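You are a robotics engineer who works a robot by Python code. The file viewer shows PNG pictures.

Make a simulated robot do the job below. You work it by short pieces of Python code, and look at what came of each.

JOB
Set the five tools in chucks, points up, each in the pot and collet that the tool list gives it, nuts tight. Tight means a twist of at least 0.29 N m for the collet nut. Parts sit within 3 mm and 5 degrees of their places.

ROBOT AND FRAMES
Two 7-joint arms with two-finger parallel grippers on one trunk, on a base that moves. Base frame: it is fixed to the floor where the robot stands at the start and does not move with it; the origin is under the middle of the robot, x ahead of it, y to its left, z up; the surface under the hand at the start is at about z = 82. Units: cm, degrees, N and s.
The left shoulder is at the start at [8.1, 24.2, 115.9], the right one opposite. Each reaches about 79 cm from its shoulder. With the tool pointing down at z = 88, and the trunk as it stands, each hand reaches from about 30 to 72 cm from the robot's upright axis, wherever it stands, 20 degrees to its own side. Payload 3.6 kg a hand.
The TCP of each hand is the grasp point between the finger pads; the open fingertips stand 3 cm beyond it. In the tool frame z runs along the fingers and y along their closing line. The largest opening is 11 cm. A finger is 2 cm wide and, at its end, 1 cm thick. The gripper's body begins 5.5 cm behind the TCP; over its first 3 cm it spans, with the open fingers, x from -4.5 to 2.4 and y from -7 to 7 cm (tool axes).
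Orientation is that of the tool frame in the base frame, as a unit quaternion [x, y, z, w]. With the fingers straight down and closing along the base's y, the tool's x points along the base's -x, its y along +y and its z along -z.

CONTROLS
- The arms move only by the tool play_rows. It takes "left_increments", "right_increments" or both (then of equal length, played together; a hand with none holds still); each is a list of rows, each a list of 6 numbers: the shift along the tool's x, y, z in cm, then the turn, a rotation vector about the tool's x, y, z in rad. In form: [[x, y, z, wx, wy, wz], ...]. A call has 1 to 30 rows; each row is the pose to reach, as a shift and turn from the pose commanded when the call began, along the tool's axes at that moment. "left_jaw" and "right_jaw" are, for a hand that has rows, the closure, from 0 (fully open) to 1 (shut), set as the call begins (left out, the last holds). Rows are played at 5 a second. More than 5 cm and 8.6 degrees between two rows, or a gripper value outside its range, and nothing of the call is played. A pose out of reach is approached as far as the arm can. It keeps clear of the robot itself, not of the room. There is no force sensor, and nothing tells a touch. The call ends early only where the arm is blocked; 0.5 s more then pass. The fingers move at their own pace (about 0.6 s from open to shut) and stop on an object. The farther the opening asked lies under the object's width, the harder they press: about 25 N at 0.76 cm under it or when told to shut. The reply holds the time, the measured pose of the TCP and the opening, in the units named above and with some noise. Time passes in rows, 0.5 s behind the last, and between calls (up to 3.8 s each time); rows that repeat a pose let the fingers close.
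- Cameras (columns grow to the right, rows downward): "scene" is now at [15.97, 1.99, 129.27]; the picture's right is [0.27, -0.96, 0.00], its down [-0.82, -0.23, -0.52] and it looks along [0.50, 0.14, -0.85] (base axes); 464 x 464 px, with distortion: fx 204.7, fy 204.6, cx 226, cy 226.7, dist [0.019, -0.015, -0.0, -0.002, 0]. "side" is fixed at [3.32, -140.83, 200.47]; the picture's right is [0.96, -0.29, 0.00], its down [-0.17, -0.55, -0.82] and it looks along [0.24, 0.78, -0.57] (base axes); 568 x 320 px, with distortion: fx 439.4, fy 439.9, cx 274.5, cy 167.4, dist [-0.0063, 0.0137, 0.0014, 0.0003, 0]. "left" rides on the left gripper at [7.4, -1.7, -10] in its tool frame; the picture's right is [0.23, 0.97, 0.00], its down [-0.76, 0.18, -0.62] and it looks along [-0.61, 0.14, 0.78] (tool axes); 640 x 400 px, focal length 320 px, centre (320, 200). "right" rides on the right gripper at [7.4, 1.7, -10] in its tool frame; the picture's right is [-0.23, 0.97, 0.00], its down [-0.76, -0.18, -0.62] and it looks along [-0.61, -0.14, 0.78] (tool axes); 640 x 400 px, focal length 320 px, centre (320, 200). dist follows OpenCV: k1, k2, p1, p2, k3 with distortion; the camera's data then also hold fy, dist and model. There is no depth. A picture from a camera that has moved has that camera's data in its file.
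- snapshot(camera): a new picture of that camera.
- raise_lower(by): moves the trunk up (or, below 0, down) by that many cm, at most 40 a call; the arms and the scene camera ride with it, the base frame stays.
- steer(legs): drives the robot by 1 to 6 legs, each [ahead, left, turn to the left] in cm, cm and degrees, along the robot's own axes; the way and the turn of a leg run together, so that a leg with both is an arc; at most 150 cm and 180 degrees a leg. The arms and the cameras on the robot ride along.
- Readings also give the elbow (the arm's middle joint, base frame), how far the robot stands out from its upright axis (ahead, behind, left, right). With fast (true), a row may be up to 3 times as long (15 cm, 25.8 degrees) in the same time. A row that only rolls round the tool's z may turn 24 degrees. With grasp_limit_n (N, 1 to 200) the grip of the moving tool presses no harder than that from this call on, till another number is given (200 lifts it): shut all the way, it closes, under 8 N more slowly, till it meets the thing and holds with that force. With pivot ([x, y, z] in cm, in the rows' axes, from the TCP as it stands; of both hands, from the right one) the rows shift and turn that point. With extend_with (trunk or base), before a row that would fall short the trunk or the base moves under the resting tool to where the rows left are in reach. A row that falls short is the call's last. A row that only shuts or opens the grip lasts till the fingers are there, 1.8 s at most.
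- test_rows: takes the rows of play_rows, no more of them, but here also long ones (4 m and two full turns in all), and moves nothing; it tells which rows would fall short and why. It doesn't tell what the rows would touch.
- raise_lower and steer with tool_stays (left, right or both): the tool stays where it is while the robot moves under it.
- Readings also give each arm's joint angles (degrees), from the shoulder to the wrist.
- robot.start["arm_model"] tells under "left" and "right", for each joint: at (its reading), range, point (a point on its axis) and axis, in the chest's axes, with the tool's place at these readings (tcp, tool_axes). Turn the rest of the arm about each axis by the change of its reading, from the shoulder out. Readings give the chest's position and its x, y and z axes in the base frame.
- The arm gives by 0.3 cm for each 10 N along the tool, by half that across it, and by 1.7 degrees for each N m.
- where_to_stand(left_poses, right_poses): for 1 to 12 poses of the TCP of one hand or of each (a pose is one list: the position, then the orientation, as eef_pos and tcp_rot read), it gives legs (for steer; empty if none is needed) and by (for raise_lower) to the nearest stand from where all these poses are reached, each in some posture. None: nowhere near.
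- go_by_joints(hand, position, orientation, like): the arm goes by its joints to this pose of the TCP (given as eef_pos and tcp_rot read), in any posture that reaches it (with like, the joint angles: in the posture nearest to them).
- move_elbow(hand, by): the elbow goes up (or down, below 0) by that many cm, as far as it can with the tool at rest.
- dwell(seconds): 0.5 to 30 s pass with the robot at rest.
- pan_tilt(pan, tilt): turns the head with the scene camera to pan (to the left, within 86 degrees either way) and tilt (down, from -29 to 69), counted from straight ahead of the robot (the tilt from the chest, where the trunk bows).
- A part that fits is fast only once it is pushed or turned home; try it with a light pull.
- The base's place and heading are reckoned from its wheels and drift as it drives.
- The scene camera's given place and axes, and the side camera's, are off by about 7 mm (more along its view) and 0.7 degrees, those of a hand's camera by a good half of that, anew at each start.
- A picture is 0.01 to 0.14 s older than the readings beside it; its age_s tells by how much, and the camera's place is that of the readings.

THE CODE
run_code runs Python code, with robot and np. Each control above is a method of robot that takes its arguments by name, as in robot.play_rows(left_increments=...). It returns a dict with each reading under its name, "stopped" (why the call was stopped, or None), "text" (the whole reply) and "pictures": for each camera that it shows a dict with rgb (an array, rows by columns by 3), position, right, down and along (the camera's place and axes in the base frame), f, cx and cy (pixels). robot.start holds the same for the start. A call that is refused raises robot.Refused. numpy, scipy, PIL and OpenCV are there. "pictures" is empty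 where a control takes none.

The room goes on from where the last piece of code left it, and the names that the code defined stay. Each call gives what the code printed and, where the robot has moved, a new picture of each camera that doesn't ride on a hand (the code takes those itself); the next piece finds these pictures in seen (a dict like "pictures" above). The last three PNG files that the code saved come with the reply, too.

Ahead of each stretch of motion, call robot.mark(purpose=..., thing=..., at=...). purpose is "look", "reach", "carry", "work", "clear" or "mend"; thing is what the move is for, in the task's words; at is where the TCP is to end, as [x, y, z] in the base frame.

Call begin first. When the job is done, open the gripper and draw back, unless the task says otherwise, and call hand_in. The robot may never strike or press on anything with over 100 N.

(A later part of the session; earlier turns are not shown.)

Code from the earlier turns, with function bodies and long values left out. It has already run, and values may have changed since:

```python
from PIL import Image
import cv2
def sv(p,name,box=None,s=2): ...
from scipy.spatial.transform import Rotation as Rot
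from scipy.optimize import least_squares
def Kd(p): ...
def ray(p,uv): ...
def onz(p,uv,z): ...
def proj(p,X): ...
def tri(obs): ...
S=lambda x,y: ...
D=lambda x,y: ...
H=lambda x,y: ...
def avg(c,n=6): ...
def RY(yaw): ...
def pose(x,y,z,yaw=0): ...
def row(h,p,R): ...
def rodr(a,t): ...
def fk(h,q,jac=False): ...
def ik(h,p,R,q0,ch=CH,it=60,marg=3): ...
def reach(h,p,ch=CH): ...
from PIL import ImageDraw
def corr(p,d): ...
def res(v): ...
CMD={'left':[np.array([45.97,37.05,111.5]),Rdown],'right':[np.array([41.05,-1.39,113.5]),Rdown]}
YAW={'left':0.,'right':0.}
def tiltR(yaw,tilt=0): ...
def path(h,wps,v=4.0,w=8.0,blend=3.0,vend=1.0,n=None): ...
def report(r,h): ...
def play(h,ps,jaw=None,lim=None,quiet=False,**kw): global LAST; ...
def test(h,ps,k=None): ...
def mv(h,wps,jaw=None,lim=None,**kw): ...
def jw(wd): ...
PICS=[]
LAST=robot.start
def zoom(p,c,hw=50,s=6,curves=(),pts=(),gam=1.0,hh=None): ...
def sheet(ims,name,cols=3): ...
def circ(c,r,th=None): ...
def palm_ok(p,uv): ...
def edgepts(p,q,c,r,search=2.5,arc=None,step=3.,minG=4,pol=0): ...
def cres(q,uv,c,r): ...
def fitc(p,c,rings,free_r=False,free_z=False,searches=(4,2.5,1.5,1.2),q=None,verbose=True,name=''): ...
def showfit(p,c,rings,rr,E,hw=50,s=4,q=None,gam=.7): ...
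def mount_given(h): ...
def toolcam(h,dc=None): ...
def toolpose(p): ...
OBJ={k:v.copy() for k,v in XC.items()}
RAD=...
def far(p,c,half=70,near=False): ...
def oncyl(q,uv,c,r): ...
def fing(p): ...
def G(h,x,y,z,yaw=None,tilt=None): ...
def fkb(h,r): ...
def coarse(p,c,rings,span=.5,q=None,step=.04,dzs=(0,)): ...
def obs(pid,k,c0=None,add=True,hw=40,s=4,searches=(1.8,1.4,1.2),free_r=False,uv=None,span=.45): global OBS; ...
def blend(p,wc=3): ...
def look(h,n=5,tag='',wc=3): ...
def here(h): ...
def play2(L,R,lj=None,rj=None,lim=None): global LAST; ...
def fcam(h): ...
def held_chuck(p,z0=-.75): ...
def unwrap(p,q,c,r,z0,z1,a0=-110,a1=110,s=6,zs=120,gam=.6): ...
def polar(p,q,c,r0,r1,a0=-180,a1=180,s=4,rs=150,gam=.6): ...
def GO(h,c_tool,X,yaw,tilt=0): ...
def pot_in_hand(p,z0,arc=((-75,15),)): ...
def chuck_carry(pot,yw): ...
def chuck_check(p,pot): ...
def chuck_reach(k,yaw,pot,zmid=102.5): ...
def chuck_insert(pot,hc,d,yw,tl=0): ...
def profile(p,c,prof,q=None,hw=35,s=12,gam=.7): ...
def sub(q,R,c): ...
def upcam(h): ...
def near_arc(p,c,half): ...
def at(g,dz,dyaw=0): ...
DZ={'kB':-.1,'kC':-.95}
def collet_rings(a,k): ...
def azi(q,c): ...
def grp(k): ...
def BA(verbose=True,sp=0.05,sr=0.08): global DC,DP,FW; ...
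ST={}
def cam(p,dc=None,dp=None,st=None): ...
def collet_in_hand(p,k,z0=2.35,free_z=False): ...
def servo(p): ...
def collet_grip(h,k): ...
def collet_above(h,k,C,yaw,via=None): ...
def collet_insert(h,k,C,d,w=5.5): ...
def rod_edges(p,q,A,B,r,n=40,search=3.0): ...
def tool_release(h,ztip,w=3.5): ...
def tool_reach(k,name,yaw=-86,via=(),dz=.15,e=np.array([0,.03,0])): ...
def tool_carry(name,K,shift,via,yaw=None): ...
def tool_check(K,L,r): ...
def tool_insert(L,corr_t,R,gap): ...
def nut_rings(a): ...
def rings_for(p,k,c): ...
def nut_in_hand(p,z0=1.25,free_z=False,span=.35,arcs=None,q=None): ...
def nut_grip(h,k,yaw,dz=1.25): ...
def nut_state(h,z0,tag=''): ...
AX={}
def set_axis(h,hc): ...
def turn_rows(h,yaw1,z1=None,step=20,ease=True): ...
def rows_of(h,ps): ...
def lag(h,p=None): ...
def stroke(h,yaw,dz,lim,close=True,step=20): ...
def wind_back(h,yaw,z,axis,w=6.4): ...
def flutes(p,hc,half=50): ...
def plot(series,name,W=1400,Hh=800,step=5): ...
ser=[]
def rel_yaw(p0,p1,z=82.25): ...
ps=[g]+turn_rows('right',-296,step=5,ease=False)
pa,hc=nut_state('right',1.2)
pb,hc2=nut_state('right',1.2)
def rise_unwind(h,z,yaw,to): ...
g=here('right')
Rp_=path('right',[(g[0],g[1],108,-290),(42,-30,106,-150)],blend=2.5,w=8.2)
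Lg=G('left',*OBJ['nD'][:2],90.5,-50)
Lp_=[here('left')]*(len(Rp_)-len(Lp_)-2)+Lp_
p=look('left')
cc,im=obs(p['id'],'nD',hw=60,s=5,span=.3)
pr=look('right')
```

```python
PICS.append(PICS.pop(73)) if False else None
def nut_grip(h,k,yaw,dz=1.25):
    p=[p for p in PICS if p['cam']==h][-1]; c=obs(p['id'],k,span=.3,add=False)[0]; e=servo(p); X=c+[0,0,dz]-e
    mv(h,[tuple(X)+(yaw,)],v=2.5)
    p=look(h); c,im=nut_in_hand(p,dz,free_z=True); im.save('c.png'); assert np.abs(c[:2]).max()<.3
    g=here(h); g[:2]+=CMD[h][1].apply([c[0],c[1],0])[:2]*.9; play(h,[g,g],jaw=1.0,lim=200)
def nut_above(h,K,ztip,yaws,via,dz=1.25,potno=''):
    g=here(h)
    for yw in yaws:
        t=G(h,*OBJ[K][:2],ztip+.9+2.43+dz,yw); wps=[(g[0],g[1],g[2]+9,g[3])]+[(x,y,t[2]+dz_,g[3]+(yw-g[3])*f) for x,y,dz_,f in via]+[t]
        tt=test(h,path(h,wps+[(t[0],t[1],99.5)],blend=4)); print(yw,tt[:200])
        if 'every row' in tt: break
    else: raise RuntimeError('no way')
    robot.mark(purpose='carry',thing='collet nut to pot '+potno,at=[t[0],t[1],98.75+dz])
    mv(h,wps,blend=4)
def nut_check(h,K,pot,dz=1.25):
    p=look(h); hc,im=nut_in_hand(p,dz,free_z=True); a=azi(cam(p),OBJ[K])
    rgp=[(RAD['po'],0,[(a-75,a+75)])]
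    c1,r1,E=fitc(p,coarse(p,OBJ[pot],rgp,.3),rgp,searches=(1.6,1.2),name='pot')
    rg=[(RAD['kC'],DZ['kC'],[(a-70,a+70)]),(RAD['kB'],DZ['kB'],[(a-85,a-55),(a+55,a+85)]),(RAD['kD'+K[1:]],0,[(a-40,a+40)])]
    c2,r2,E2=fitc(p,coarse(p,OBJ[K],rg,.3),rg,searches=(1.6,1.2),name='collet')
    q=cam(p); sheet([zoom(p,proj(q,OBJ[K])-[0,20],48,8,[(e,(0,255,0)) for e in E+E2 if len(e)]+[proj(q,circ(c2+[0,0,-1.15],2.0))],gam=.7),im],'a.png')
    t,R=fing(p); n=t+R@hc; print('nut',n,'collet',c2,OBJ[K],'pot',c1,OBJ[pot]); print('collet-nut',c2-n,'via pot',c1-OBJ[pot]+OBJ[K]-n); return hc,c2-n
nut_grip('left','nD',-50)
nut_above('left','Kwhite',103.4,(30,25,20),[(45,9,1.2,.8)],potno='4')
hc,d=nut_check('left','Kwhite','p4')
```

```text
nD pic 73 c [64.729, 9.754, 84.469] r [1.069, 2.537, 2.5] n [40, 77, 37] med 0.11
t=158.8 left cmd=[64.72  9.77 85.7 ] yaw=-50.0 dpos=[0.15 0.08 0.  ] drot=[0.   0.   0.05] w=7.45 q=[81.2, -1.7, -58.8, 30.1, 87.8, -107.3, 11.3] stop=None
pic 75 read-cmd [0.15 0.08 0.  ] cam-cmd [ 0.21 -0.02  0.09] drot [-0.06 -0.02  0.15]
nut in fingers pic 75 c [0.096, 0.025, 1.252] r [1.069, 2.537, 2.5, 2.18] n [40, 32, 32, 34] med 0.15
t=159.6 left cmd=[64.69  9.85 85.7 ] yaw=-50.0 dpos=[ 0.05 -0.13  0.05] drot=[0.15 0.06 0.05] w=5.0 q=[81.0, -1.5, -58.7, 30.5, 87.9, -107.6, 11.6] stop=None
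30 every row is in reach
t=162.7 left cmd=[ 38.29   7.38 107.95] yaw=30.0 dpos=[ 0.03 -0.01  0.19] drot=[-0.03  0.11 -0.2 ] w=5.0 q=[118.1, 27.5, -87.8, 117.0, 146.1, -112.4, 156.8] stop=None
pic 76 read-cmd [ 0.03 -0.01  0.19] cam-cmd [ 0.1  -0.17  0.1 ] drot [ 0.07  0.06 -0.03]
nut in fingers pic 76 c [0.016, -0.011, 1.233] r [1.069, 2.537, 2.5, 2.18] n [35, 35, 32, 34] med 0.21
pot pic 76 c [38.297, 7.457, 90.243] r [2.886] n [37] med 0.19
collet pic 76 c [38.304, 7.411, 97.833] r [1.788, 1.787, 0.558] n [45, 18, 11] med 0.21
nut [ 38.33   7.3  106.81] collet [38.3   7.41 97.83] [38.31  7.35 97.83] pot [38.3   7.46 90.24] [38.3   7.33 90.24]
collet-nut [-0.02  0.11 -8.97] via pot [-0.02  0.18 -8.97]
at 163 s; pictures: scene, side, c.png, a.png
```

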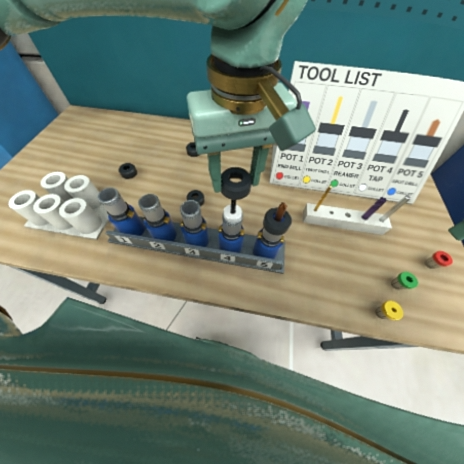

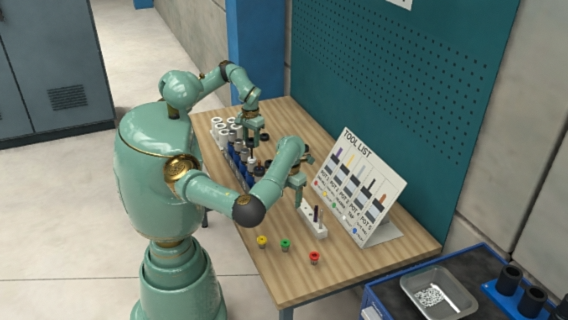

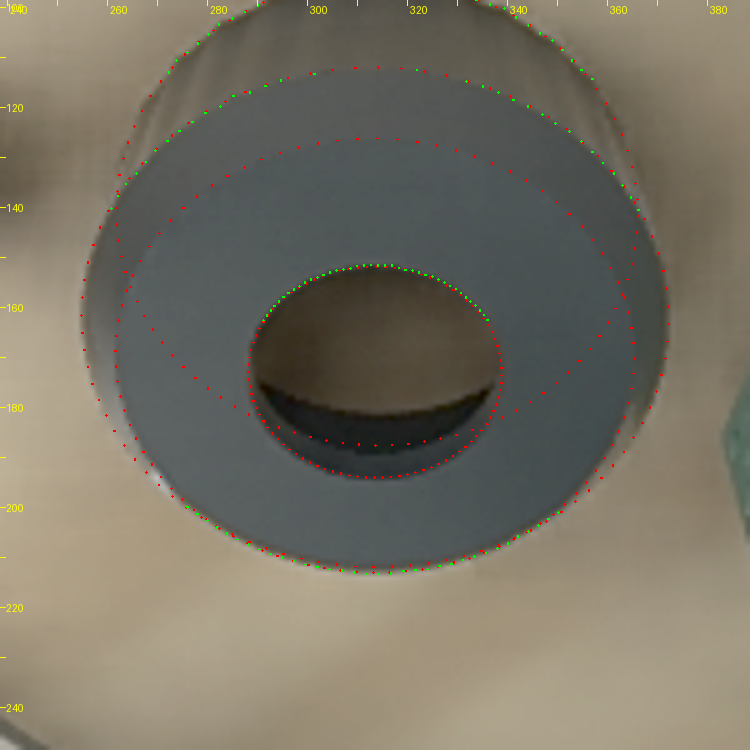

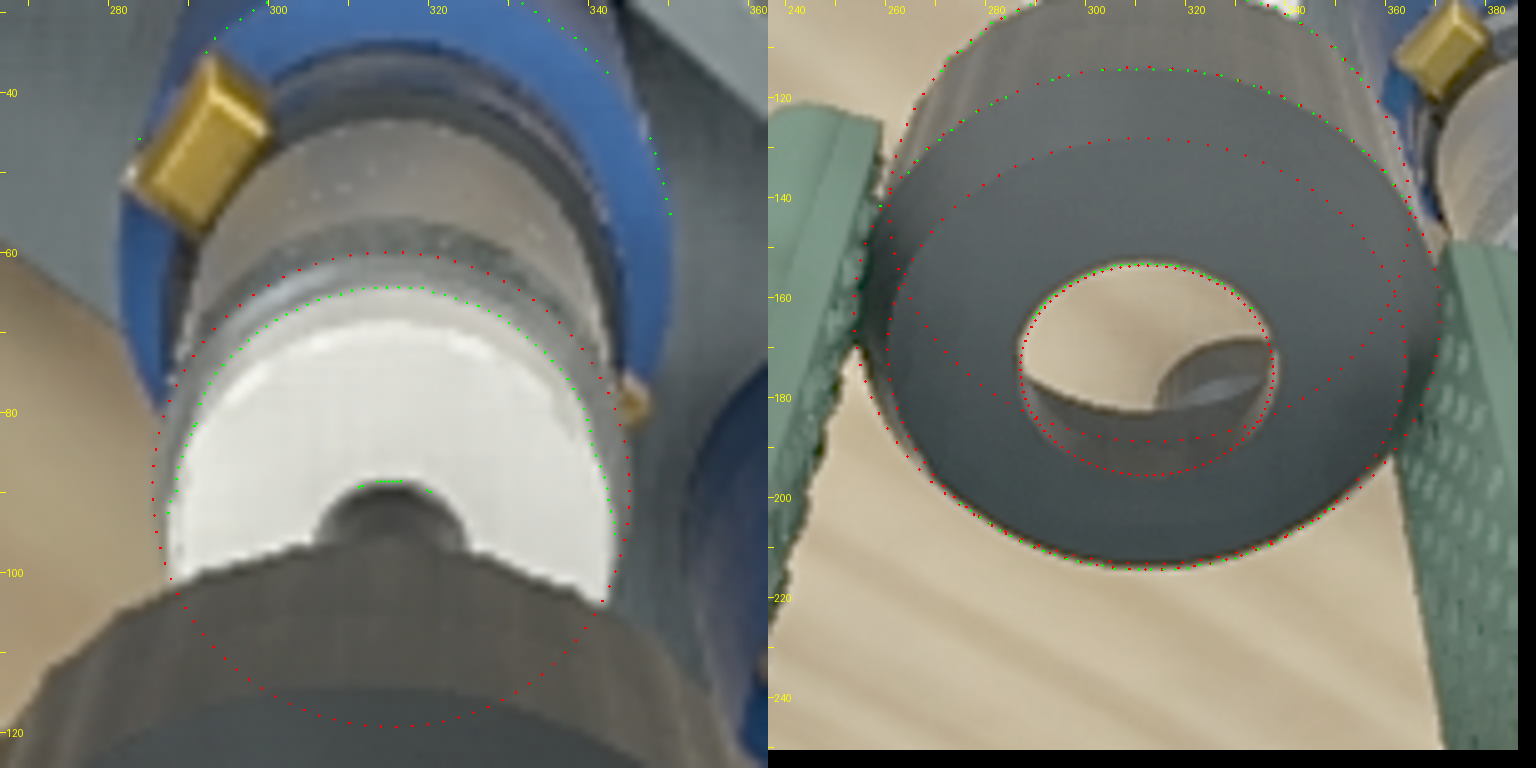

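```python
def nut_seat(h,hc,d):
    g=here(h); g[:2]+=d[:2]; D=d[2]+.93   # to first contact
    n=int(np.ceil((-D-2.2)/1.4)); zs=list(np.linspace(-.7,D+1.5,n+1))+[D+.8,D+.3,D-.05,D-.3]
    play(h,[at(g,z) for z in zs]); p,hc=nut_state(h,hc[2]); zt=fing(p)[0][2]-hc[2]
    assert abs(zt-98.76)<.25,zt
    return p,hc
def nz(p): return zoom(p,(325 if p['cam']=='right' else 315,150),70,4,gam=.6,hh=110)
p,hc=nut_seat('left',hc,d); ims=[nz(p)]
set_axis('left',hc); AX['left']=((AX['left'][0][:2]+OBJ['Kwhite'][:2]-[.05,0])/2,AX['left'][1]); AX['left']=(np.r_[AX['left'][0],0],AX['left'][1]); print(AX['left'])
robot.mark(purpose='work',thing='collet nut of pot 4',at=list(CMD['left'][0]))
p,hc=stroke('left',-260,-.06,200,close=False); ims.append(nz(p)); sheet(ims,'a.png')
```

```text
t=164.8 left cmd=[38.27  7.49 99.61] yaw=30.0 dpos=[ 0.1  -0.05  0.36] drot=[-0.11 -0.03 -0.09] w=5.0 q=[107.5, 28.2, -92.0, 121.0, 130.5, -106.4, 156.2] stop=None
pic 77 read-cmd [ 0.1  -0.05  0.36] cam-cmd [ 0.18 -0.23  0.37] drot [-0.03  0.13 -0.16]
nut in fingers pic 77 c [0.019, -0.013, 1.229] r [1.069, 2.537, 2.5, 2.18] n [32, 33, 30, 26] med 0.2
nut top [38.42  7.3  98.77] w 5.0
(array([38.27,  7.4 ,  0.  ]), array([ 0.01, -0.05,  0.  ]))
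t=168.4 left cmd=[38.22  7.4  99.55] yaw=-260.0 dpos=[0.02 0.04 0.36] drot=[ 0.01 -0.16  0.39] w=5.0 q=[87.5, 25.4, -71.0, 121.2, 138.9, -137.0, -114.4] stop=None
pic 78 read-cmd [0.02 0.04 0.36] cam-cmd [ 0.17 -0.06  0.27] drot [ 0.07 -0.08  0.4 ]
nut in fingers pic 78 c [0.022, -0.008, 1.215] r [1.069, 2.537, 2.5, 2.18] n [28, 30, 31, 27] med 0.27
nut top [38.36  7.38 98.68] w 5.0
lag 0.39
at 168 s; pictures: scene, side, a.png
```

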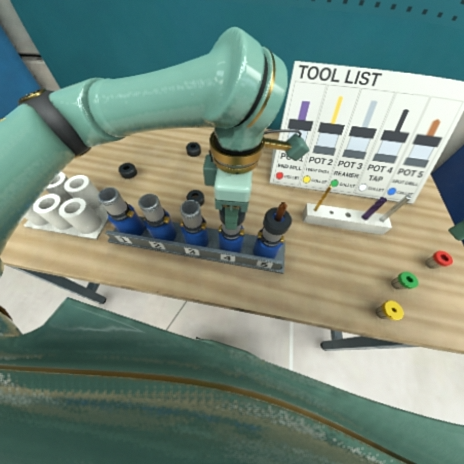

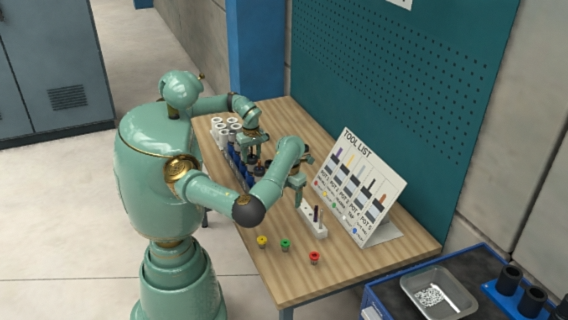

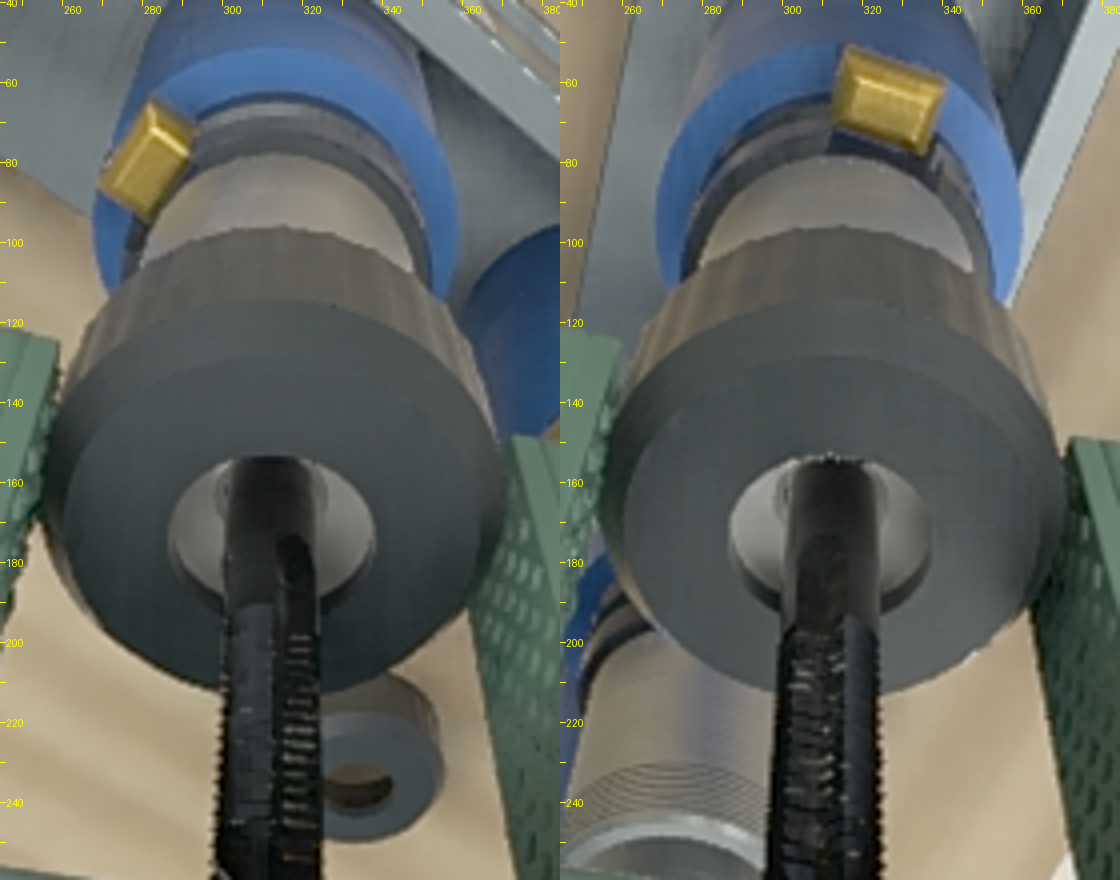

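```python
ax4=OBJ['Kwhite'][:2]+[-.08,.04]; ims=[]
for z in(99.82,99.70):
    wind_back('left',30,z,ax4)
    p,hc=stroke('left',-260,-.14,200); ims.append(nz(p))
    if lag('left',p)>.9: break
sheet(ims,'a.png')
```

```text
t=172.3 left cmd=[38.21  7.42 99.82] yaw=30.0 dpos=[0.23 0.09 0.18] drot=[ 0.03 -0.11  0.13] w=6.39 q=[138.9, 18.7, -124.2, 121.3, 134.3, -67.3, 132.1] stop=None
t=176.3 left cmd=[38.2   7.38 99.68] yaw=-260.0 dpos=[0.06 0.06 0.07] drot=[ 0.25 -0.06 -0.02] w=5.01 q=[87.6, 25.5, -71.6, 121.1, 138.3, -136.3, -115.5] stop=None
pic 79 read-cmd [0.06 0.06 0.07] cam-cmd [0.16 0.11 0.01] drot [ 0.2  -0.06 -0.2 ]
nut in fingers pic 79 c [0.03, -0.002, 1.295] r [1.069, 2.537, 2.5, 2.18] n [36, 29, 31, 29] med 0.25
nut top [38.35  7.45 98.46] w 5.01
lag -0.11
t=180.0 left cmd=[38.21  7.42 99.7 ] yaw=30.0 dpos=[ 0.07 -0.03  0.04] drot=[0.19 0.17 0.27] w=6.35 q=[138.1, 18.6, -123.8, 121.2, 133.8, -67.7, 132.9] stop=None
t=184.2 left cmd=[38.2   7.38 99.56] yaw=-260.0 dpos=[ 0.14 -0.07  0.14] drot=[ 0.09 -0.07  0.14] w=5.03 q=[88.8, 25.7, -72.7, 121.2, 137.5, -134.4, -116.4] stop=None
pic 80 read-cmd [ 0.14 -0.07  0.14] cam-cmd [ 0.18 -0.12  0.01] drot [ 0.27 -0.13  0.07]
nut in fingers pic 80 c [-0.017, 0.001, 1.315] r [1.069, 2.537, 2.5, 2.18] n [34, 31, 31, 28] med 0.25
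nut top [38.39  7.32 98.35] w 5.03
lag 0.1
at 184 s; pictures: scene, side, a.png
```

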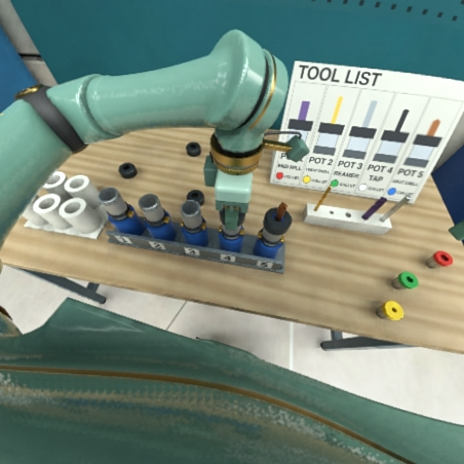

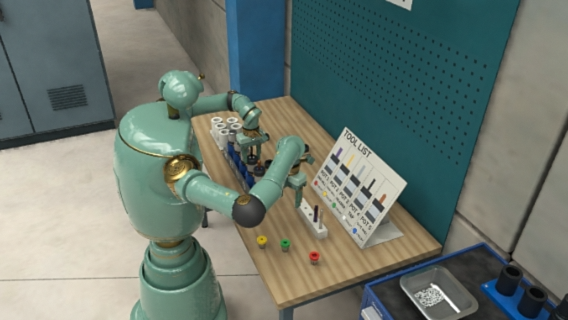

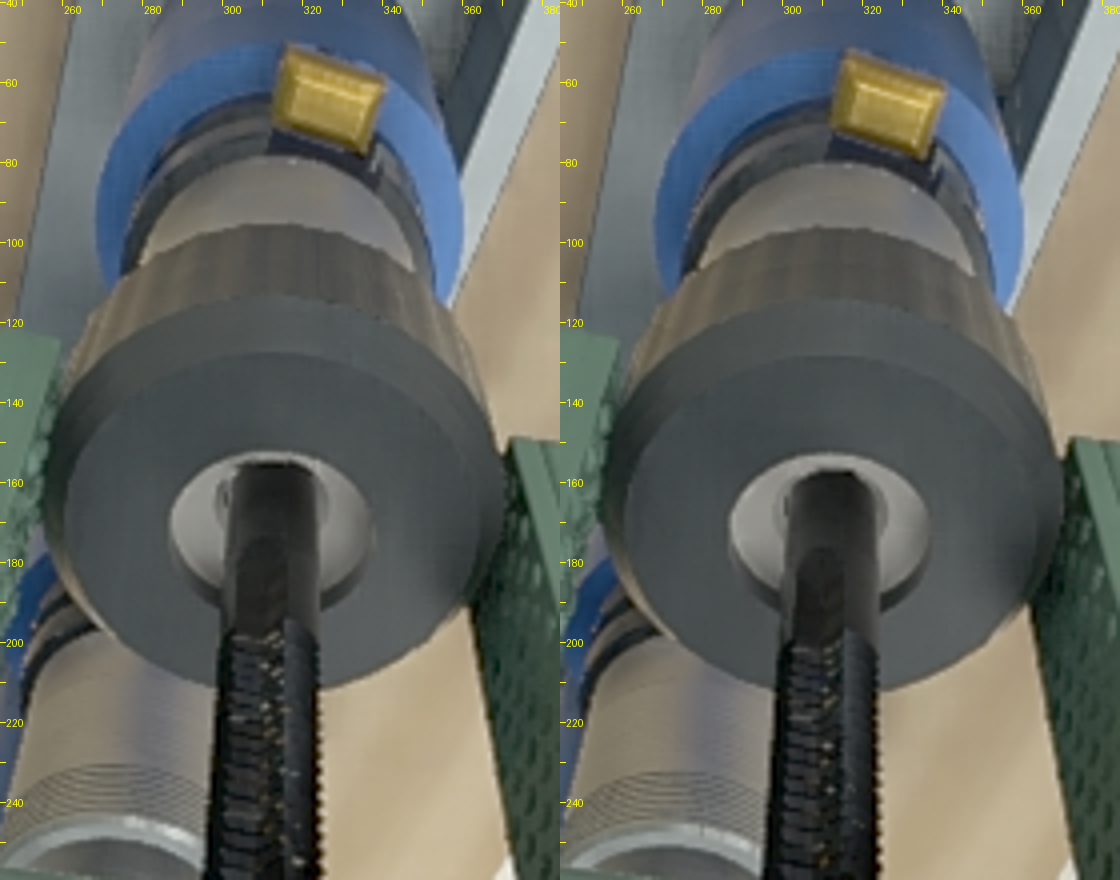

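```python
def final_stroke(h,yaw,dz=-.1,slow=45):
    g=here(h); a=turn_rows(h,yaw+slow,g[2]+dz,step=20,ease=False)
    a=[turn_rows(h,g[3]-8,g[2],step=9,ease=False)[-1]]+a
    X,v=AX[h]; b=[np.r_[(X-RY(y).apply(v))[:2],g[2]+dz,y,0] for y in yaw+slow*(1-np.array([.3,.55,.75,.9,1]))]
    ps=[g]+a+b; t=test(h,ps); assert 'every row' in t,t
    play(h,ps,jaw=1.0,lim=200); p,hc=nut_state(h,hcz); print('lag',round(lag(h,p),2)); return p,hc
hcz=1.28
wind_back('left',0,99.6,ax4)
pa,hc=final_stroke('left',-255); nz(pa).save('a.png')
```

```text
t=187.7 left cmd=[38.22  7.43 99.6 ] yaw=0.0 dpos=[ 0.03  0.03 -0.04] drot=[0.11 0.11 0.23] w=6.41 q=[131.9, 22.0, -117.8, 121.1, 131.2, -75.2, 108.3] stop=None
t=192.0 left cmd=[38.2   7.38 99.5 ] yaw=-255.0 dpos=[ 0.11 -0.02  0.05] drot=[-0.21 -0.27  0.44] w=5.06 q=[88.9, 26.0, -73.1, 121.3, 136.5, -133.2, -111.9] stop=None
pic 81 read-cmd [ 0.11 -0.02  0.05] cam-cmd [ 0.19 -0.13  0.04] drot [-0.02 -0.19  0.49]
nut in fingers pic 81 c [-0.013, -0.003, 1.253] r [1.069, 2.537, 2.5, 2.18] n [24, 33, 30, 23] med 0.3
nut top [38.38  7.33 98.32] w 5.06
lag 0.46
at 192 s; pictures: scene, side, a.png
```

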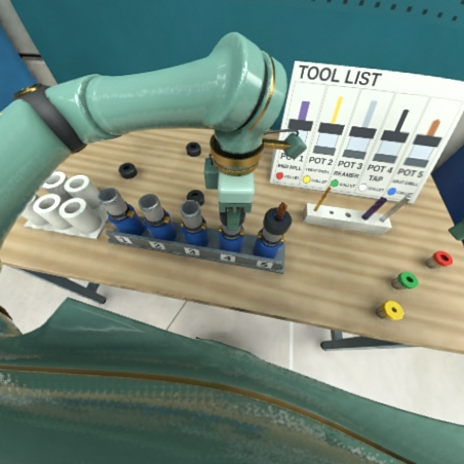

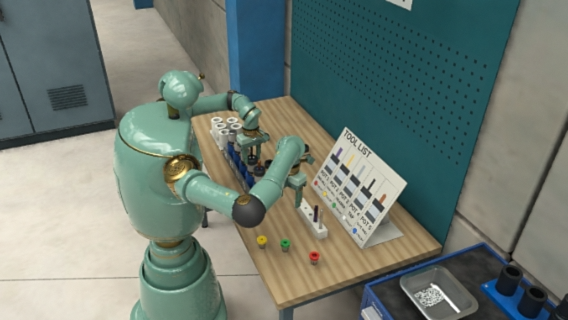

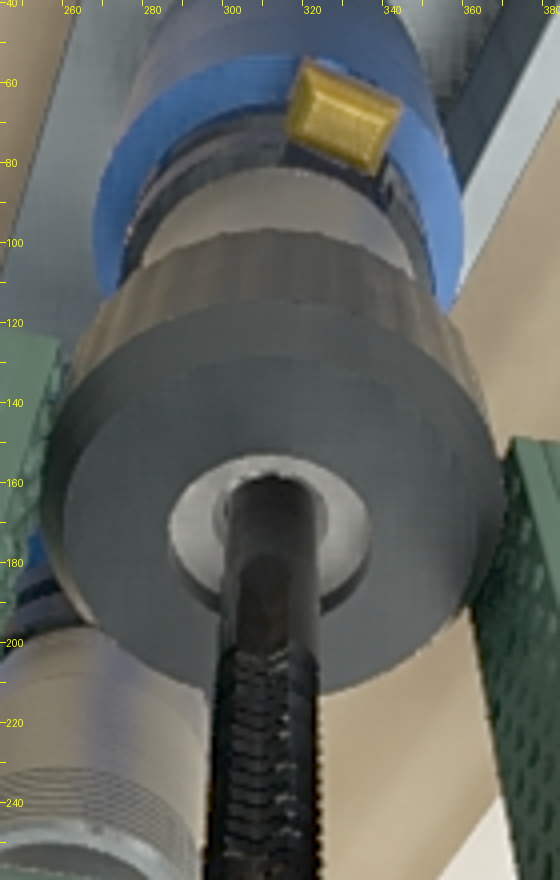

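```python
def phase(p):
    hc_=nut_in_hand(p,hcz,free_z=True)[0]; A,W,g=flutes(p,hc_); a0=A.mean(); w=(np.abs(A-a0)>25)
    return (-np.degrees(np.angle((g*w*np.exp(-1j*30*np.radians(A))).sum()))/30)%12,(A,g)
r=play('left',turn_rows('left',-273,step=5,ease=False))
pb,hc=nut_state('left',hcz); print('lag',lag('left',pb))
ph=[phase(p) for p in(PICS[80],pa,pb)]; print([round(x[0],1) for x in ph]); plot([(x[1][0],x[1][1]+.15*n,str(n)) for n,x in enumerate(ph)],'b.png',Hh=400)
```

```text
t=193.3 left cmd=[38.2   7.39 99.5 ] yaw=-273.0 dpos=[ 0.1  -0.04  0.01] drot=[-0.08  0.08  0.41] w=5.03 q=[87.5, 25.6, -71.7, 121.3, 137.6, -135.5, -128.4] stop=None
pic 82 read-cmd [ 0.1  -0.04  0.01] cam-cmd [ 0.11 -0.11  0.09] drot [-0.03  0.08  0.6 ]
nut in fingers pic 82 c [-0.034, -0.003, 1.228] r [1.069, 2.537, 2.5, 2.18] n [31, 33, 29, 21] med 0.29
nut top [38.34  7.35 98.35] w 5.03
lag 0.5022541327696092
nut in fingers pic 80 c [-0.017, 0.001, 1.315] r [1.069, 2.537, 2.5, 2.18] n [34, 31, 31, 28] med 0.25
nut in fingers pic 81 c [-0.013, -0.003, 1.253] r [1.069, 2.537, 2.5, 2.18] n [24, 33, 30, 23] med 0.3
nut in fingers pic 82 c [-0.034, -0.003, 1.228] r [1.069, 2.537, 2.5, 2.18] n [31, 33, 29, 21] med 0.29
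[np.float64(0.9), np.float64(3.4), np.float64(10.4)]
at 193 s; pictures: scene, side, b.png
```

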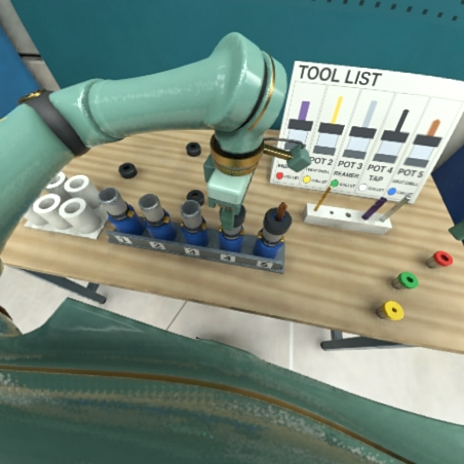

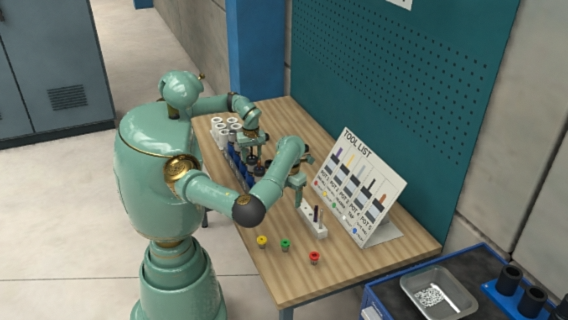

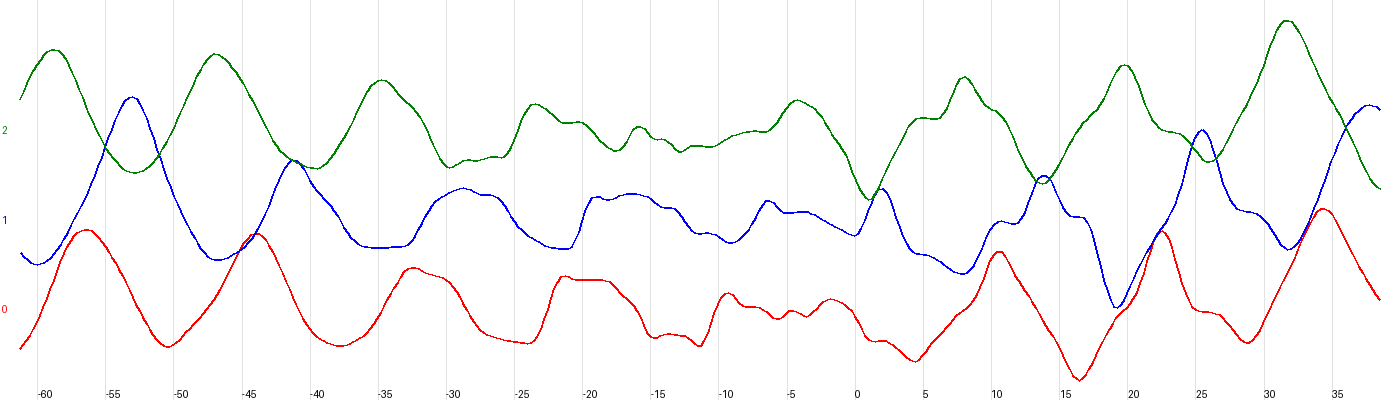

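```python
robot.mark(purpose='clear',thing='collet nut of pot 4',at=[38.3,7.3,108])
r=play('left',[here('left')],jaw=jw(6.8))
pc,hc2=nut_state('left',hcz); print('lag',lag('left',pc)); rel_yaw(pb,pc); print(phase(pc)[0]); sv(pc,'a.png',s=1.5)
```

```text
t=193.9 left cmd=[38.2   7.39 99.5 ] yaw=-273.0 dpos=[ 0.09 -0.12  0.09] drot=[-0.08 -0.08 -0.08] w=6.82 q=[87.6, 25.5, -71.7, 121.3, 137.8, -135.6, -128.7] stop=None
pic 83 read-cmd [ 0.09 -0.12  0.09] cam-cmd [ 0.16 -0.16  0.1 ] drot [-0.07  0.1  -0.  ]
nut in fingers pic 83 c [-0.081, -0.075, 1.27] r [1.069, 2.537, 2.5, 2.18] n [27, 34, 33, 23] med 0.29
nut top [38.43  7.33 98.36] w 6.82
lag -0.04050886096846021
rel motion [-0.1  -0.18 -0.06  0.64  0.07 -0.55] n 216 med 0.42
nut in fingers pic 83 c [-0.081, -0.075, 1.27] r [1.069, 2.537, 2.5, 2.18] n [27, 34, 33, 23] med 0.29
11.339875332992145
at 194 s; pictures: scene, side, a.png
```

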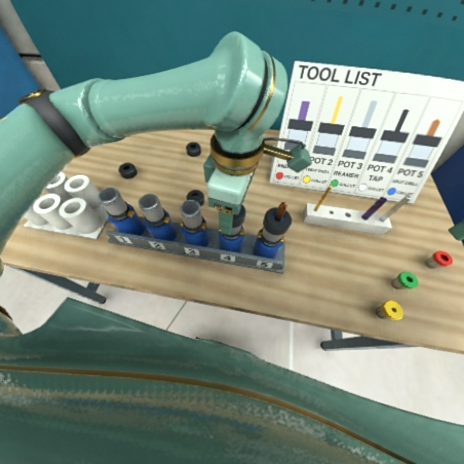

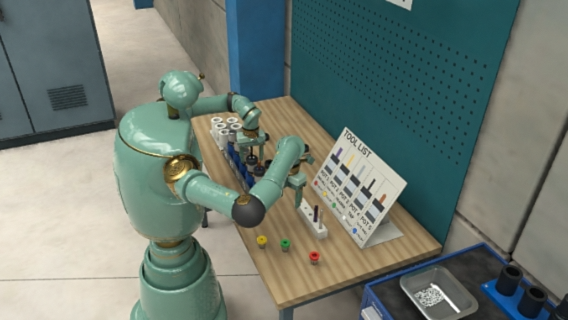

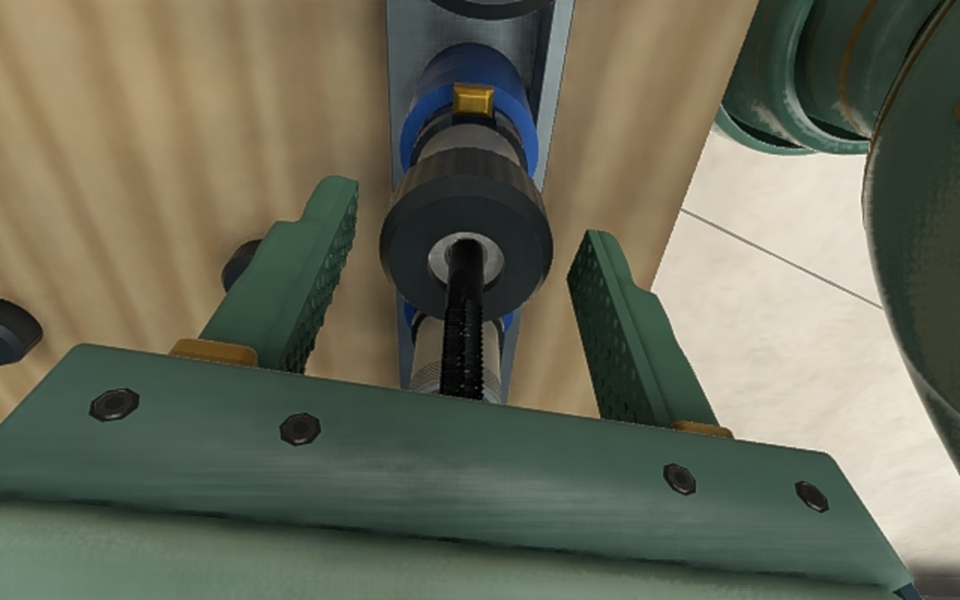

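```python
robot.mark(purpose='work',thing='collet nut of pot 4',at=list(CMD['left'][0]))
g=here('left'); g[:2]+=CMD['left'][1].apply([hc2[0],hc2[1],0])[:2]*.8; g[2]-=.15
AX['left']=(g[:3].copy(),np.zeros(3))
r=play('left',[g,g,at(g,0,-2),at(g,0,-3.5)],jaw=1.0,lim=200)
out=[]
for i in range(3):
    p,hc=nut_state('left',1.1); out.append((YAW['left'],round(lag('left',p),2),round(phase(p)[0],1),LAST['left_width']))
    if lag('left',p)>.85 or i==2: break
    r=play('left',[at(here('left'),0,-3.5)])
print(out)
```

```text
t=195.0 left cmd=[38.26  7.45 99.35] yaw=-276.5 dpos=[0.05 0.1  0.11] drot=[-0.14  0.33  1.07] w=5.06 q=[86.9, 25.6, -71.2, 121.1, 137.9, -136.3, -131.1] stop=None
pic 84 read-cmd [0.05 0.1  0.11] cam-cmd [ 0.07 -0.1   0.08] drot [-0.01  0.11  1.18]
nut in fingers pic 84 c [0.042, 0.0, 1.18] r [1.069, 2.537, 2.5, 2.18] n [36, 31, 30, 26] med 0.31
nut top [38.35  7.41 98.3 ] w 5.06
nut in fingers pic 84 c [0.042, 0.0, 1.18] r [1.069, 2.537, 2.5, 2.18] n [37, 31, 30, 26] med 0.31
[(np.float64(-276.5), np.float64(1.12), np.float64(8.4), 5.06)]
at 195 s; pictures: scene, side
```

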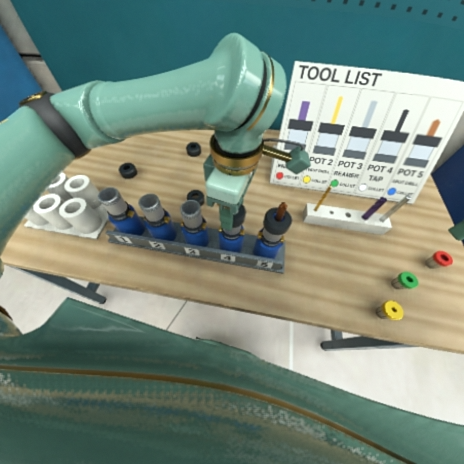

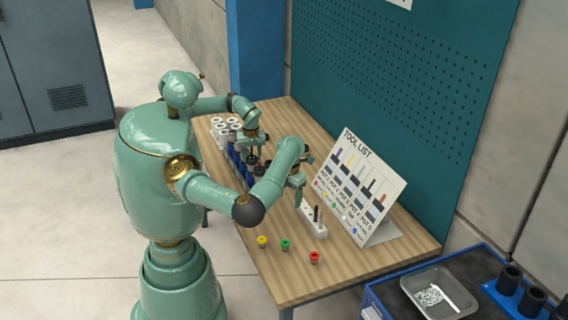

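```python
def rows_any(h,ps):
    """long test rows; yaw kept unwrapped"""
    return rows_of(h,[np.array(list(q)+[0]*(5-len(q)),float) for q in ps])
def T2(L,R):
    n=max(len(L),len(R)); L=L+[L[-1]]*(n-len(L)); R=R+[R[-1]]*(n-len(R))
    t=robot.test_rows(left_increments=rows_any('left',L),right_increments=rows_any('right',R))['text']
    return 'ok' if 'every row' in t else t[:170]
def inrob(X,st):
    Rz=Rot.from_euler('z',-st[2],degrees=True); return Rz.apply(np.array(X,float)-[st[0],st[1],0])
gl=here('left'); Lup=[(gl[0],gl[1],108,gl[3]),(45,45,108,-200)]
for st in [(4.5,18,0),(4.5,20,0),(3,20,0),(0,20,0),(0,18,5),(2,15,10),(0,15,10),(4,12,15)]:
    print(st)
    P_=[inrob(OBJ[k],st) for k in('p1','p2','p3')]
    print('  R pots',P_[0][:2],T2(Lup,[(42,-30,106,-150)]*2+[(42,0,112,-90)]+[(x,y,z,-90) for x,y,_ in P_[::-1] for z in(113,100,113)]))
    print('  R parts',T2(Lup,[(*inrob(OBJ[k],st)[:2],z,-120) for k,z in(('red',88.5),('green',88.5),('yellow',88.5),('mill',106),('reamer',106),('reamer',94),('drill',95),('drill',108))]))
    for i in range(3):
        x,y,_=P_[i]; print('  L pot',i+1,T2([Lup[0],(45,y,110,-270),(x,y,110,-280),(x,y,99.5,-280),(x,y,99.5,-130),(x,y,99.5,10),(x,y,110,10)],[(42,-30,106,-150)]))
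    print('  L nB',T2([Lup[0],(*inrob(OBJ['nB'],st)[:2],95,-150),(*inrob(OBJ['nB'],st)[:2],85.7,-100)],[(42,-30,106,-150)]))
```

```text
(4.5, 18, 0)
  R pots [31.15 15.01] ok
  R parts ok
  L pot 1 ok
  L pot 2 ok
  L pot 3 ok
  L nB ok
(4.5, 20, 0)
  R pots [31.15 13.01] ok
  R parts ok
  L pot 1 ok
  L pot 2 ok
  L pot 3 ok
  L nB ok
(3, 20, 0)
  R pots [32.65 13.01] ok
  R parts ok
  L pot 1 ok
  L pot 2 ok
  L pot 3 ok
  L nB left hand would fall short: row 2, 3 (row 2: the arm is stretched; short by 0.7 cm and 2.0 degrees; the last pose is in reach with the trunk moved by -15.0 cm; with exten
(0, 20, 0)
  R pots [35.65 13.01] ok
  R parts ok
  L pot 1 ok
  L pot 2 ok
  L pot 3 ok
  L nB left hand would fall short: row 2, 3 (row 2: the arm is stretched; short by 4.0 cm and 14.0 degrees; the last pose is in reach with the trunk moved by -10.0 cm; with exte
(0, 18, 5)
  R pots [36.82 11.85] ok
  R parts ok
  L pot 1 ok
  L pot 2 ok
  L pot 3 ok
  L nB left hand would fall short: row 2, 3 (row 2: the arm is stretched; short by 5.9 cm and 21.0 degrees; the last pose is in reach with the trunk moved by -15.0 cm; with exte
(2, 15, 10)
  R pots [36.26 11.9 ] ok
  R parts ok
  L pot 1 ok
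  L pot 2 ok
  L pot 3 ok
  L nB left hand would fall short: row 2, 3 (row 2: the arm is stretched; short by 5.6 cm and 20.0 degrees; the last pose is in reach with the trunk moved by -15.0 cm; with exte
(0, 15, 10)
  R pots [38.23 11.55] ok
  R parts ok
  L pot 1 ok
  L pot 2 ok
  L pot 3 ok
  L nB left hand would fall short: row 2, 3 (row 2: the arm is stretched; short by 7.7 cm and 26.0 degrees; the last pose is in reach with the trunk moved by -20.0 cm; with exte
(4, 12, 15)
  R pots [36.01 12.11] ok
  R parts ok
  L pot 1 ok
  L pot 2 ok
  L pot 3 ok
  L nB left hand would fall short: row 2, 3 (row 2: the arm is stretched; short by 5.3 cm and 20.0 degrees; the last pose is in reach with the trunk moved by -15.0 cm; with exte
at 195 s; pictures: scene, side
```

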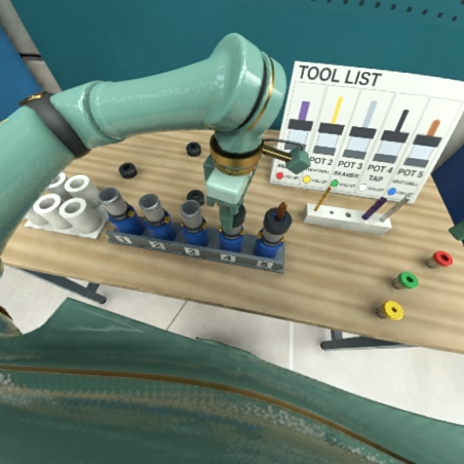

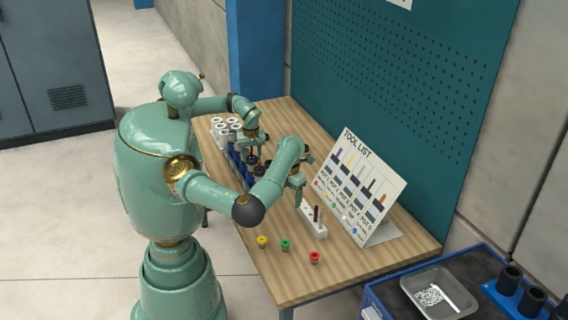

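```python
robot.mark(purpose='clear',thing='collet nut of pot 4',at=[47.5,28.5,106])
g=here('left'); ps=[g]+path('left',[(g[0],g[1],109,-268),(47.5,28.5,106,-150)],blend=2.5,w=8.2); t=test('left',ps); print(t); assert 'every row' in t
r=play('left',ps,jaw=jw(7.5)); print(r['stands out'],r['left_elbow'],r['right_elbow'])
pl=look('left'); sv(pl,'a.png',s=1.5)
q=cam(PICS[44])
for nm,uv in(('chest',(166,170)),('chest',(160,135)),('chest',(130,80)),('waist',(165,130)),('waist',(173,115)),('skirt',(217,100))):
    print(nm,[onz(q,uv,z)[:2] for z in(110,100,90,82,70,50)])
q=cam(PICS[4])
for nm,uv in(('waist',(115,235)),('waist',(140,205)),('waist',(160,190))): print(nm,[onz(q,uv,z)[:2] for z in(90,82,70,60)])
sc=look('scene'); sd_=look('side'); zoom(sd_,(190,200),110,4,curves=[proj(cam(sd_),circ([0,0,82],r_)) for r_ in(12,18)]+[proj(cam(sd_),circ([0,0,103],r_)) for r_ in(25,)],hh=120).save('b.png')
a=ray(cam(sd_),(238,60)); b=ray(cam(sc),(5,150)); A=np.c_[a[:2],-b[:2]]; s=np.linalg.solve(A,cam(sc)['position'][:2]-cam(sd_)['position'][:2]); print('pillar corner',cam(sd_)['position']+a*s[0])
```

```text
every row is in reach
t=199.5 left cmd=[ 47.5  28.5 106. ] yaw=-150.0 dpos=[ 0.17 -0.09  0.07] drot=[0.16 0.28 0.27] w=7.55 q=[116.0, 56.3, -93.7, 106.1, 142.0, -119.7, -58.8] stop=None
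[55.6, 27.3, 55.2, 58.1] [27.2, 48.59, 120.97] [22.92, -51.33, 121.34]
pic 85 read-cmd [ 0.17 -0.09  0.07] cam-cmd [ 0.08 -0.07 -0.05] drot [0.04 0.26 0.4 ]
chest [array([32.55,  9.31]), array([25.95,  3.77]), array([19.34, -1.77]), array([14.05, -6.2 ]), array([  6.13, -12.85]), array([ -7.09, -23.93])]
chest [array([32.99, 10.64]), array([26.83,  6.48]), array([20.66,  2.31]), array([15.74, -1.02]), array([ 8.34, -6.02]), array([ -3.98, -14.35])]
chest [array([32.95, 12.48]), array([26.75, 10.21]), array([20.54,  7.93]), array([15.58,  6.11]), array([8.14, 3.37]), array([-4.26, -1.18])]
waist [array([33.23, 10.79]), array([27.33,  6.77]), array([21.42,  2.75]), array([16.69, -0.46]), array([ 9.6 , -5.28]), array([ -2.21, -13.32])]
waist [array([33.73, 11.24]), array([28.32,  7.68]), array([22.92,  4.13]), array([18.59,  1.28]), array([12.11, -2.99]), array([  1.3, -10.1])]
skirt [array([35.29, 11.48]), array([31.49,  8.17]), array([27.69,  4.87]), array([24.65,  2.22]), array([20.1 , -1.75]), array([12.5 , -8.36])]
waist [array([18.97, 21.72]), array([14.84, 11.92]), array([ 8.65, -2.78]), array([  3.49, -15.03])]
waist [array([21.56, 27.06]), array([18.27, 18.98]), array([13.32,  6.85]), array([ 9.2 , -3.26])]
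waist [array([23.41, 29.68]), array([20.7 , 22.43]), array([16.64, 11.55]), array([13.26,  2.49])]
pillar corner [ 53.87  96.68 105.34]
at 199 s; pictures: scene, side, a.png, b.png
```

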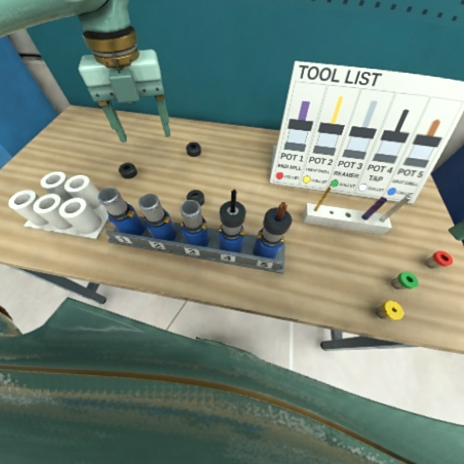

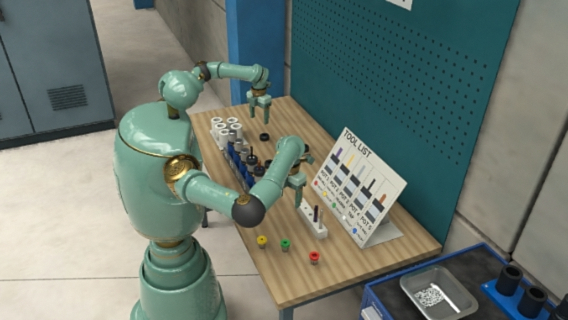

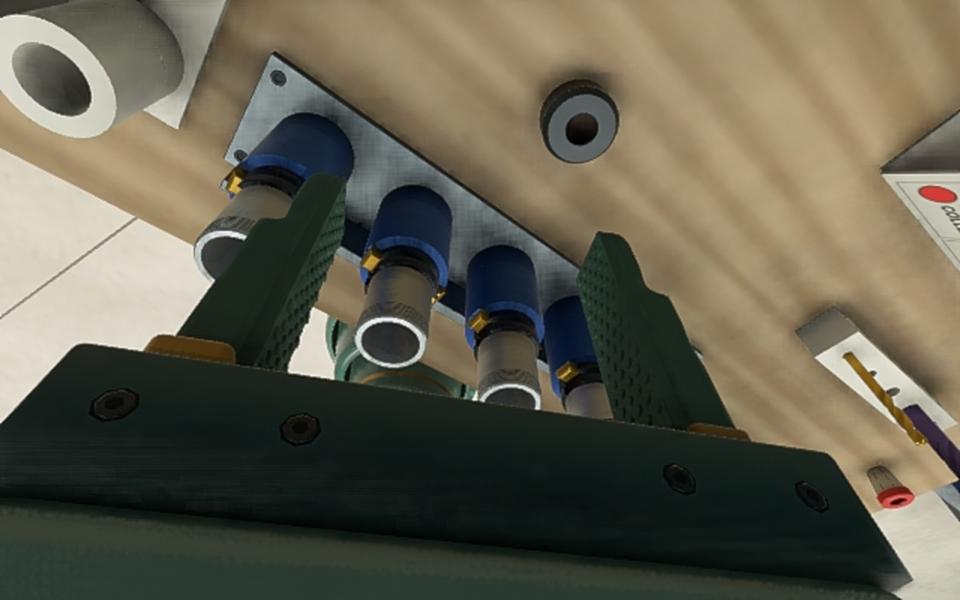

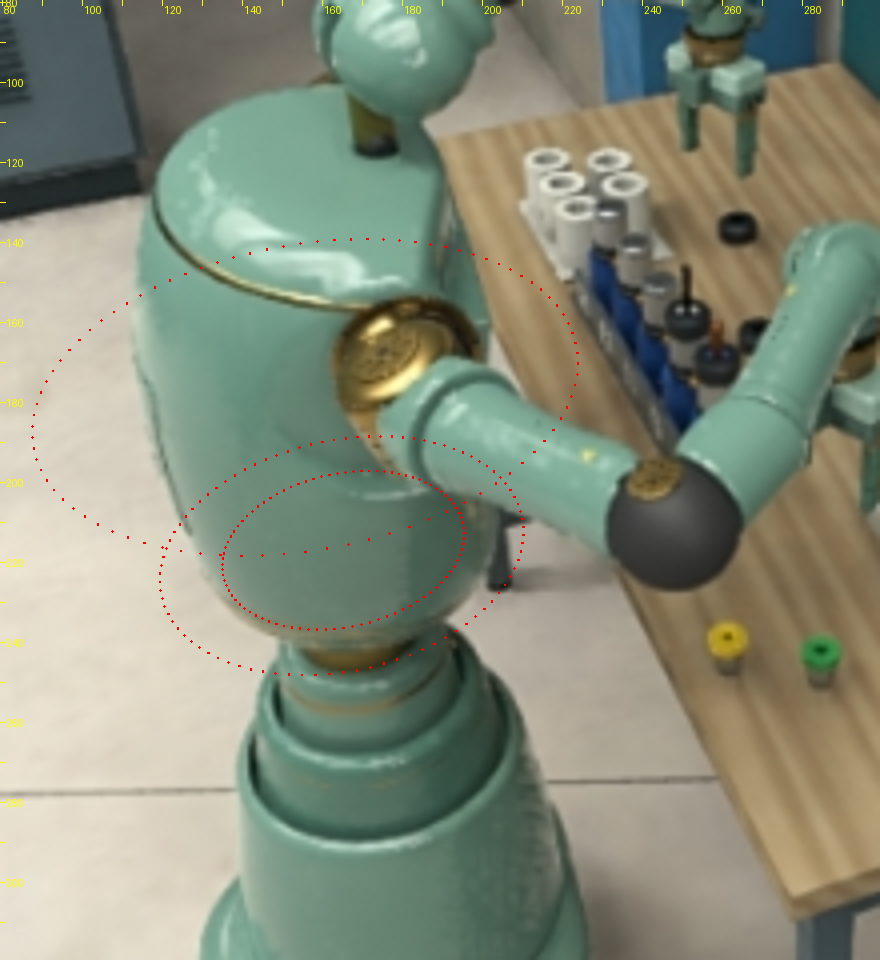

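```python
b0=np.array(LAST['robot x, y, heading'])
robot.mark(purpose='reach',thing='red collet, from a stand that reaches pots 1 to 3',at=[48.0,-41.4,88.5])
r=robot.steer(legs=[[2.7,20.6,-3]]); LAST=r; print(r['text'])
```

```text
t: 201.4
left_eef_pos: [52.19, 46.3, 105.99]
left_tcp_rot: [0.972, 0.234, 0.0, 0.001]
left_width: 7.55
left_joint angles: [115.8, 56.5, -93.6, 106.4, 141.8, -119.4, -59.0]
left_elbow: [32.76, 67.07, 121.06]
right_eef_pos: [43.7, -11.79, 106.06]
right_tcp_rot: [0.972, 0.235, -0.001, 0.0]
right_width: 6.96
right_joint angles: [121.5, 65.3, -97.4, 118.9, -116.4, 118.9, -16.7]
right_elbow: [23.12, -32.21, 121.2]
trunk travel left (down, up): [-27.5, 48.9]
robot x, y, heading: [3.36, 20.46, -2.7]
stands out: [55.6, 29.1, 55.4, 58.0]
chest position: [9.47, 20.05, 116.09]
chest axes: [[0.9838, -0.051, -0.1719], [0.0517, 0.9987, -0.0008], [0.1717, -0.0081, 0.9851]]
head pan, tilt: [15.7, 58.6]
at 201 s; pictures: scene, side
```

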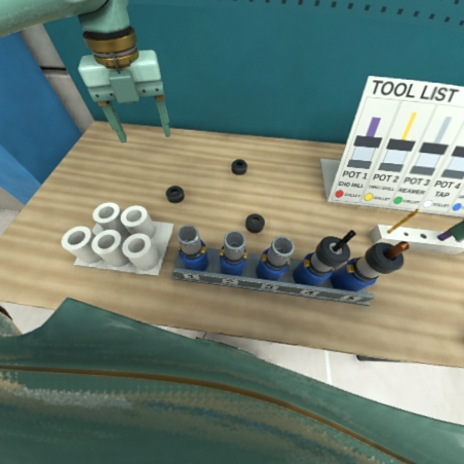

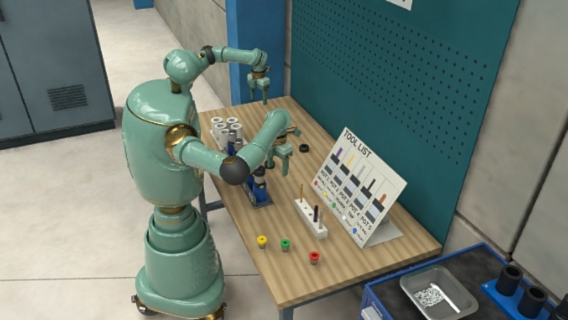

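```python
dth=-2.96; tb=np.array([3.25,20.34,0]); Rz=Rot.from_euler('z',dth,degrees=True)
for h in CMD: YAW[h]+=dth; CMD[h]=[Rz.apply(CMD[h][0])+tb,RY(YAW[h])]
for p in PICS: p['stand']=1
ST[1]=np.zeros(3)
pl=look('left'); pr=look('right')
def marks(p,keys):
    q=cam(p); im=Image.fromarray(p['rgb']).resize((1280,800),Image.LANCZOS); d=ImageDraw.Draw(im)
    for k in keys:
        u=(proj(q,OBJ[k])+.5)*2; d.line((u[0]-5,u[1],u[0]+5,u[1]),fill=(0,255,0)); d.line((u[0],u[1]-5,u[0],u[1]+5),fill=(0,255,0)); d.text((u[0]+6,u[1]),k,fill=(255,255,0))
    return im
ks=['nA','nB','nC','C1','C2','C3','red','green','yellow','p1','p2','p3','p4','p5','drill','mill','reamer']
marks(pl,ks).save('a.png'); marks(pr,ks).save('b.png')
```

```text
pic 88 read-cmd [ 0.03 -0.05 -0.01] cam-cmd [-0.06 -0.08 -0.06] drot [-0.12  0.12  0.2 ]
pic 89 read-cmd [ 0.06 -0.    0.06] cam-cmd [-0.32 -0.13  0.23] drot [-0.19  0.26  0.03]
at 201 s; pictures: a.png, b.png
```

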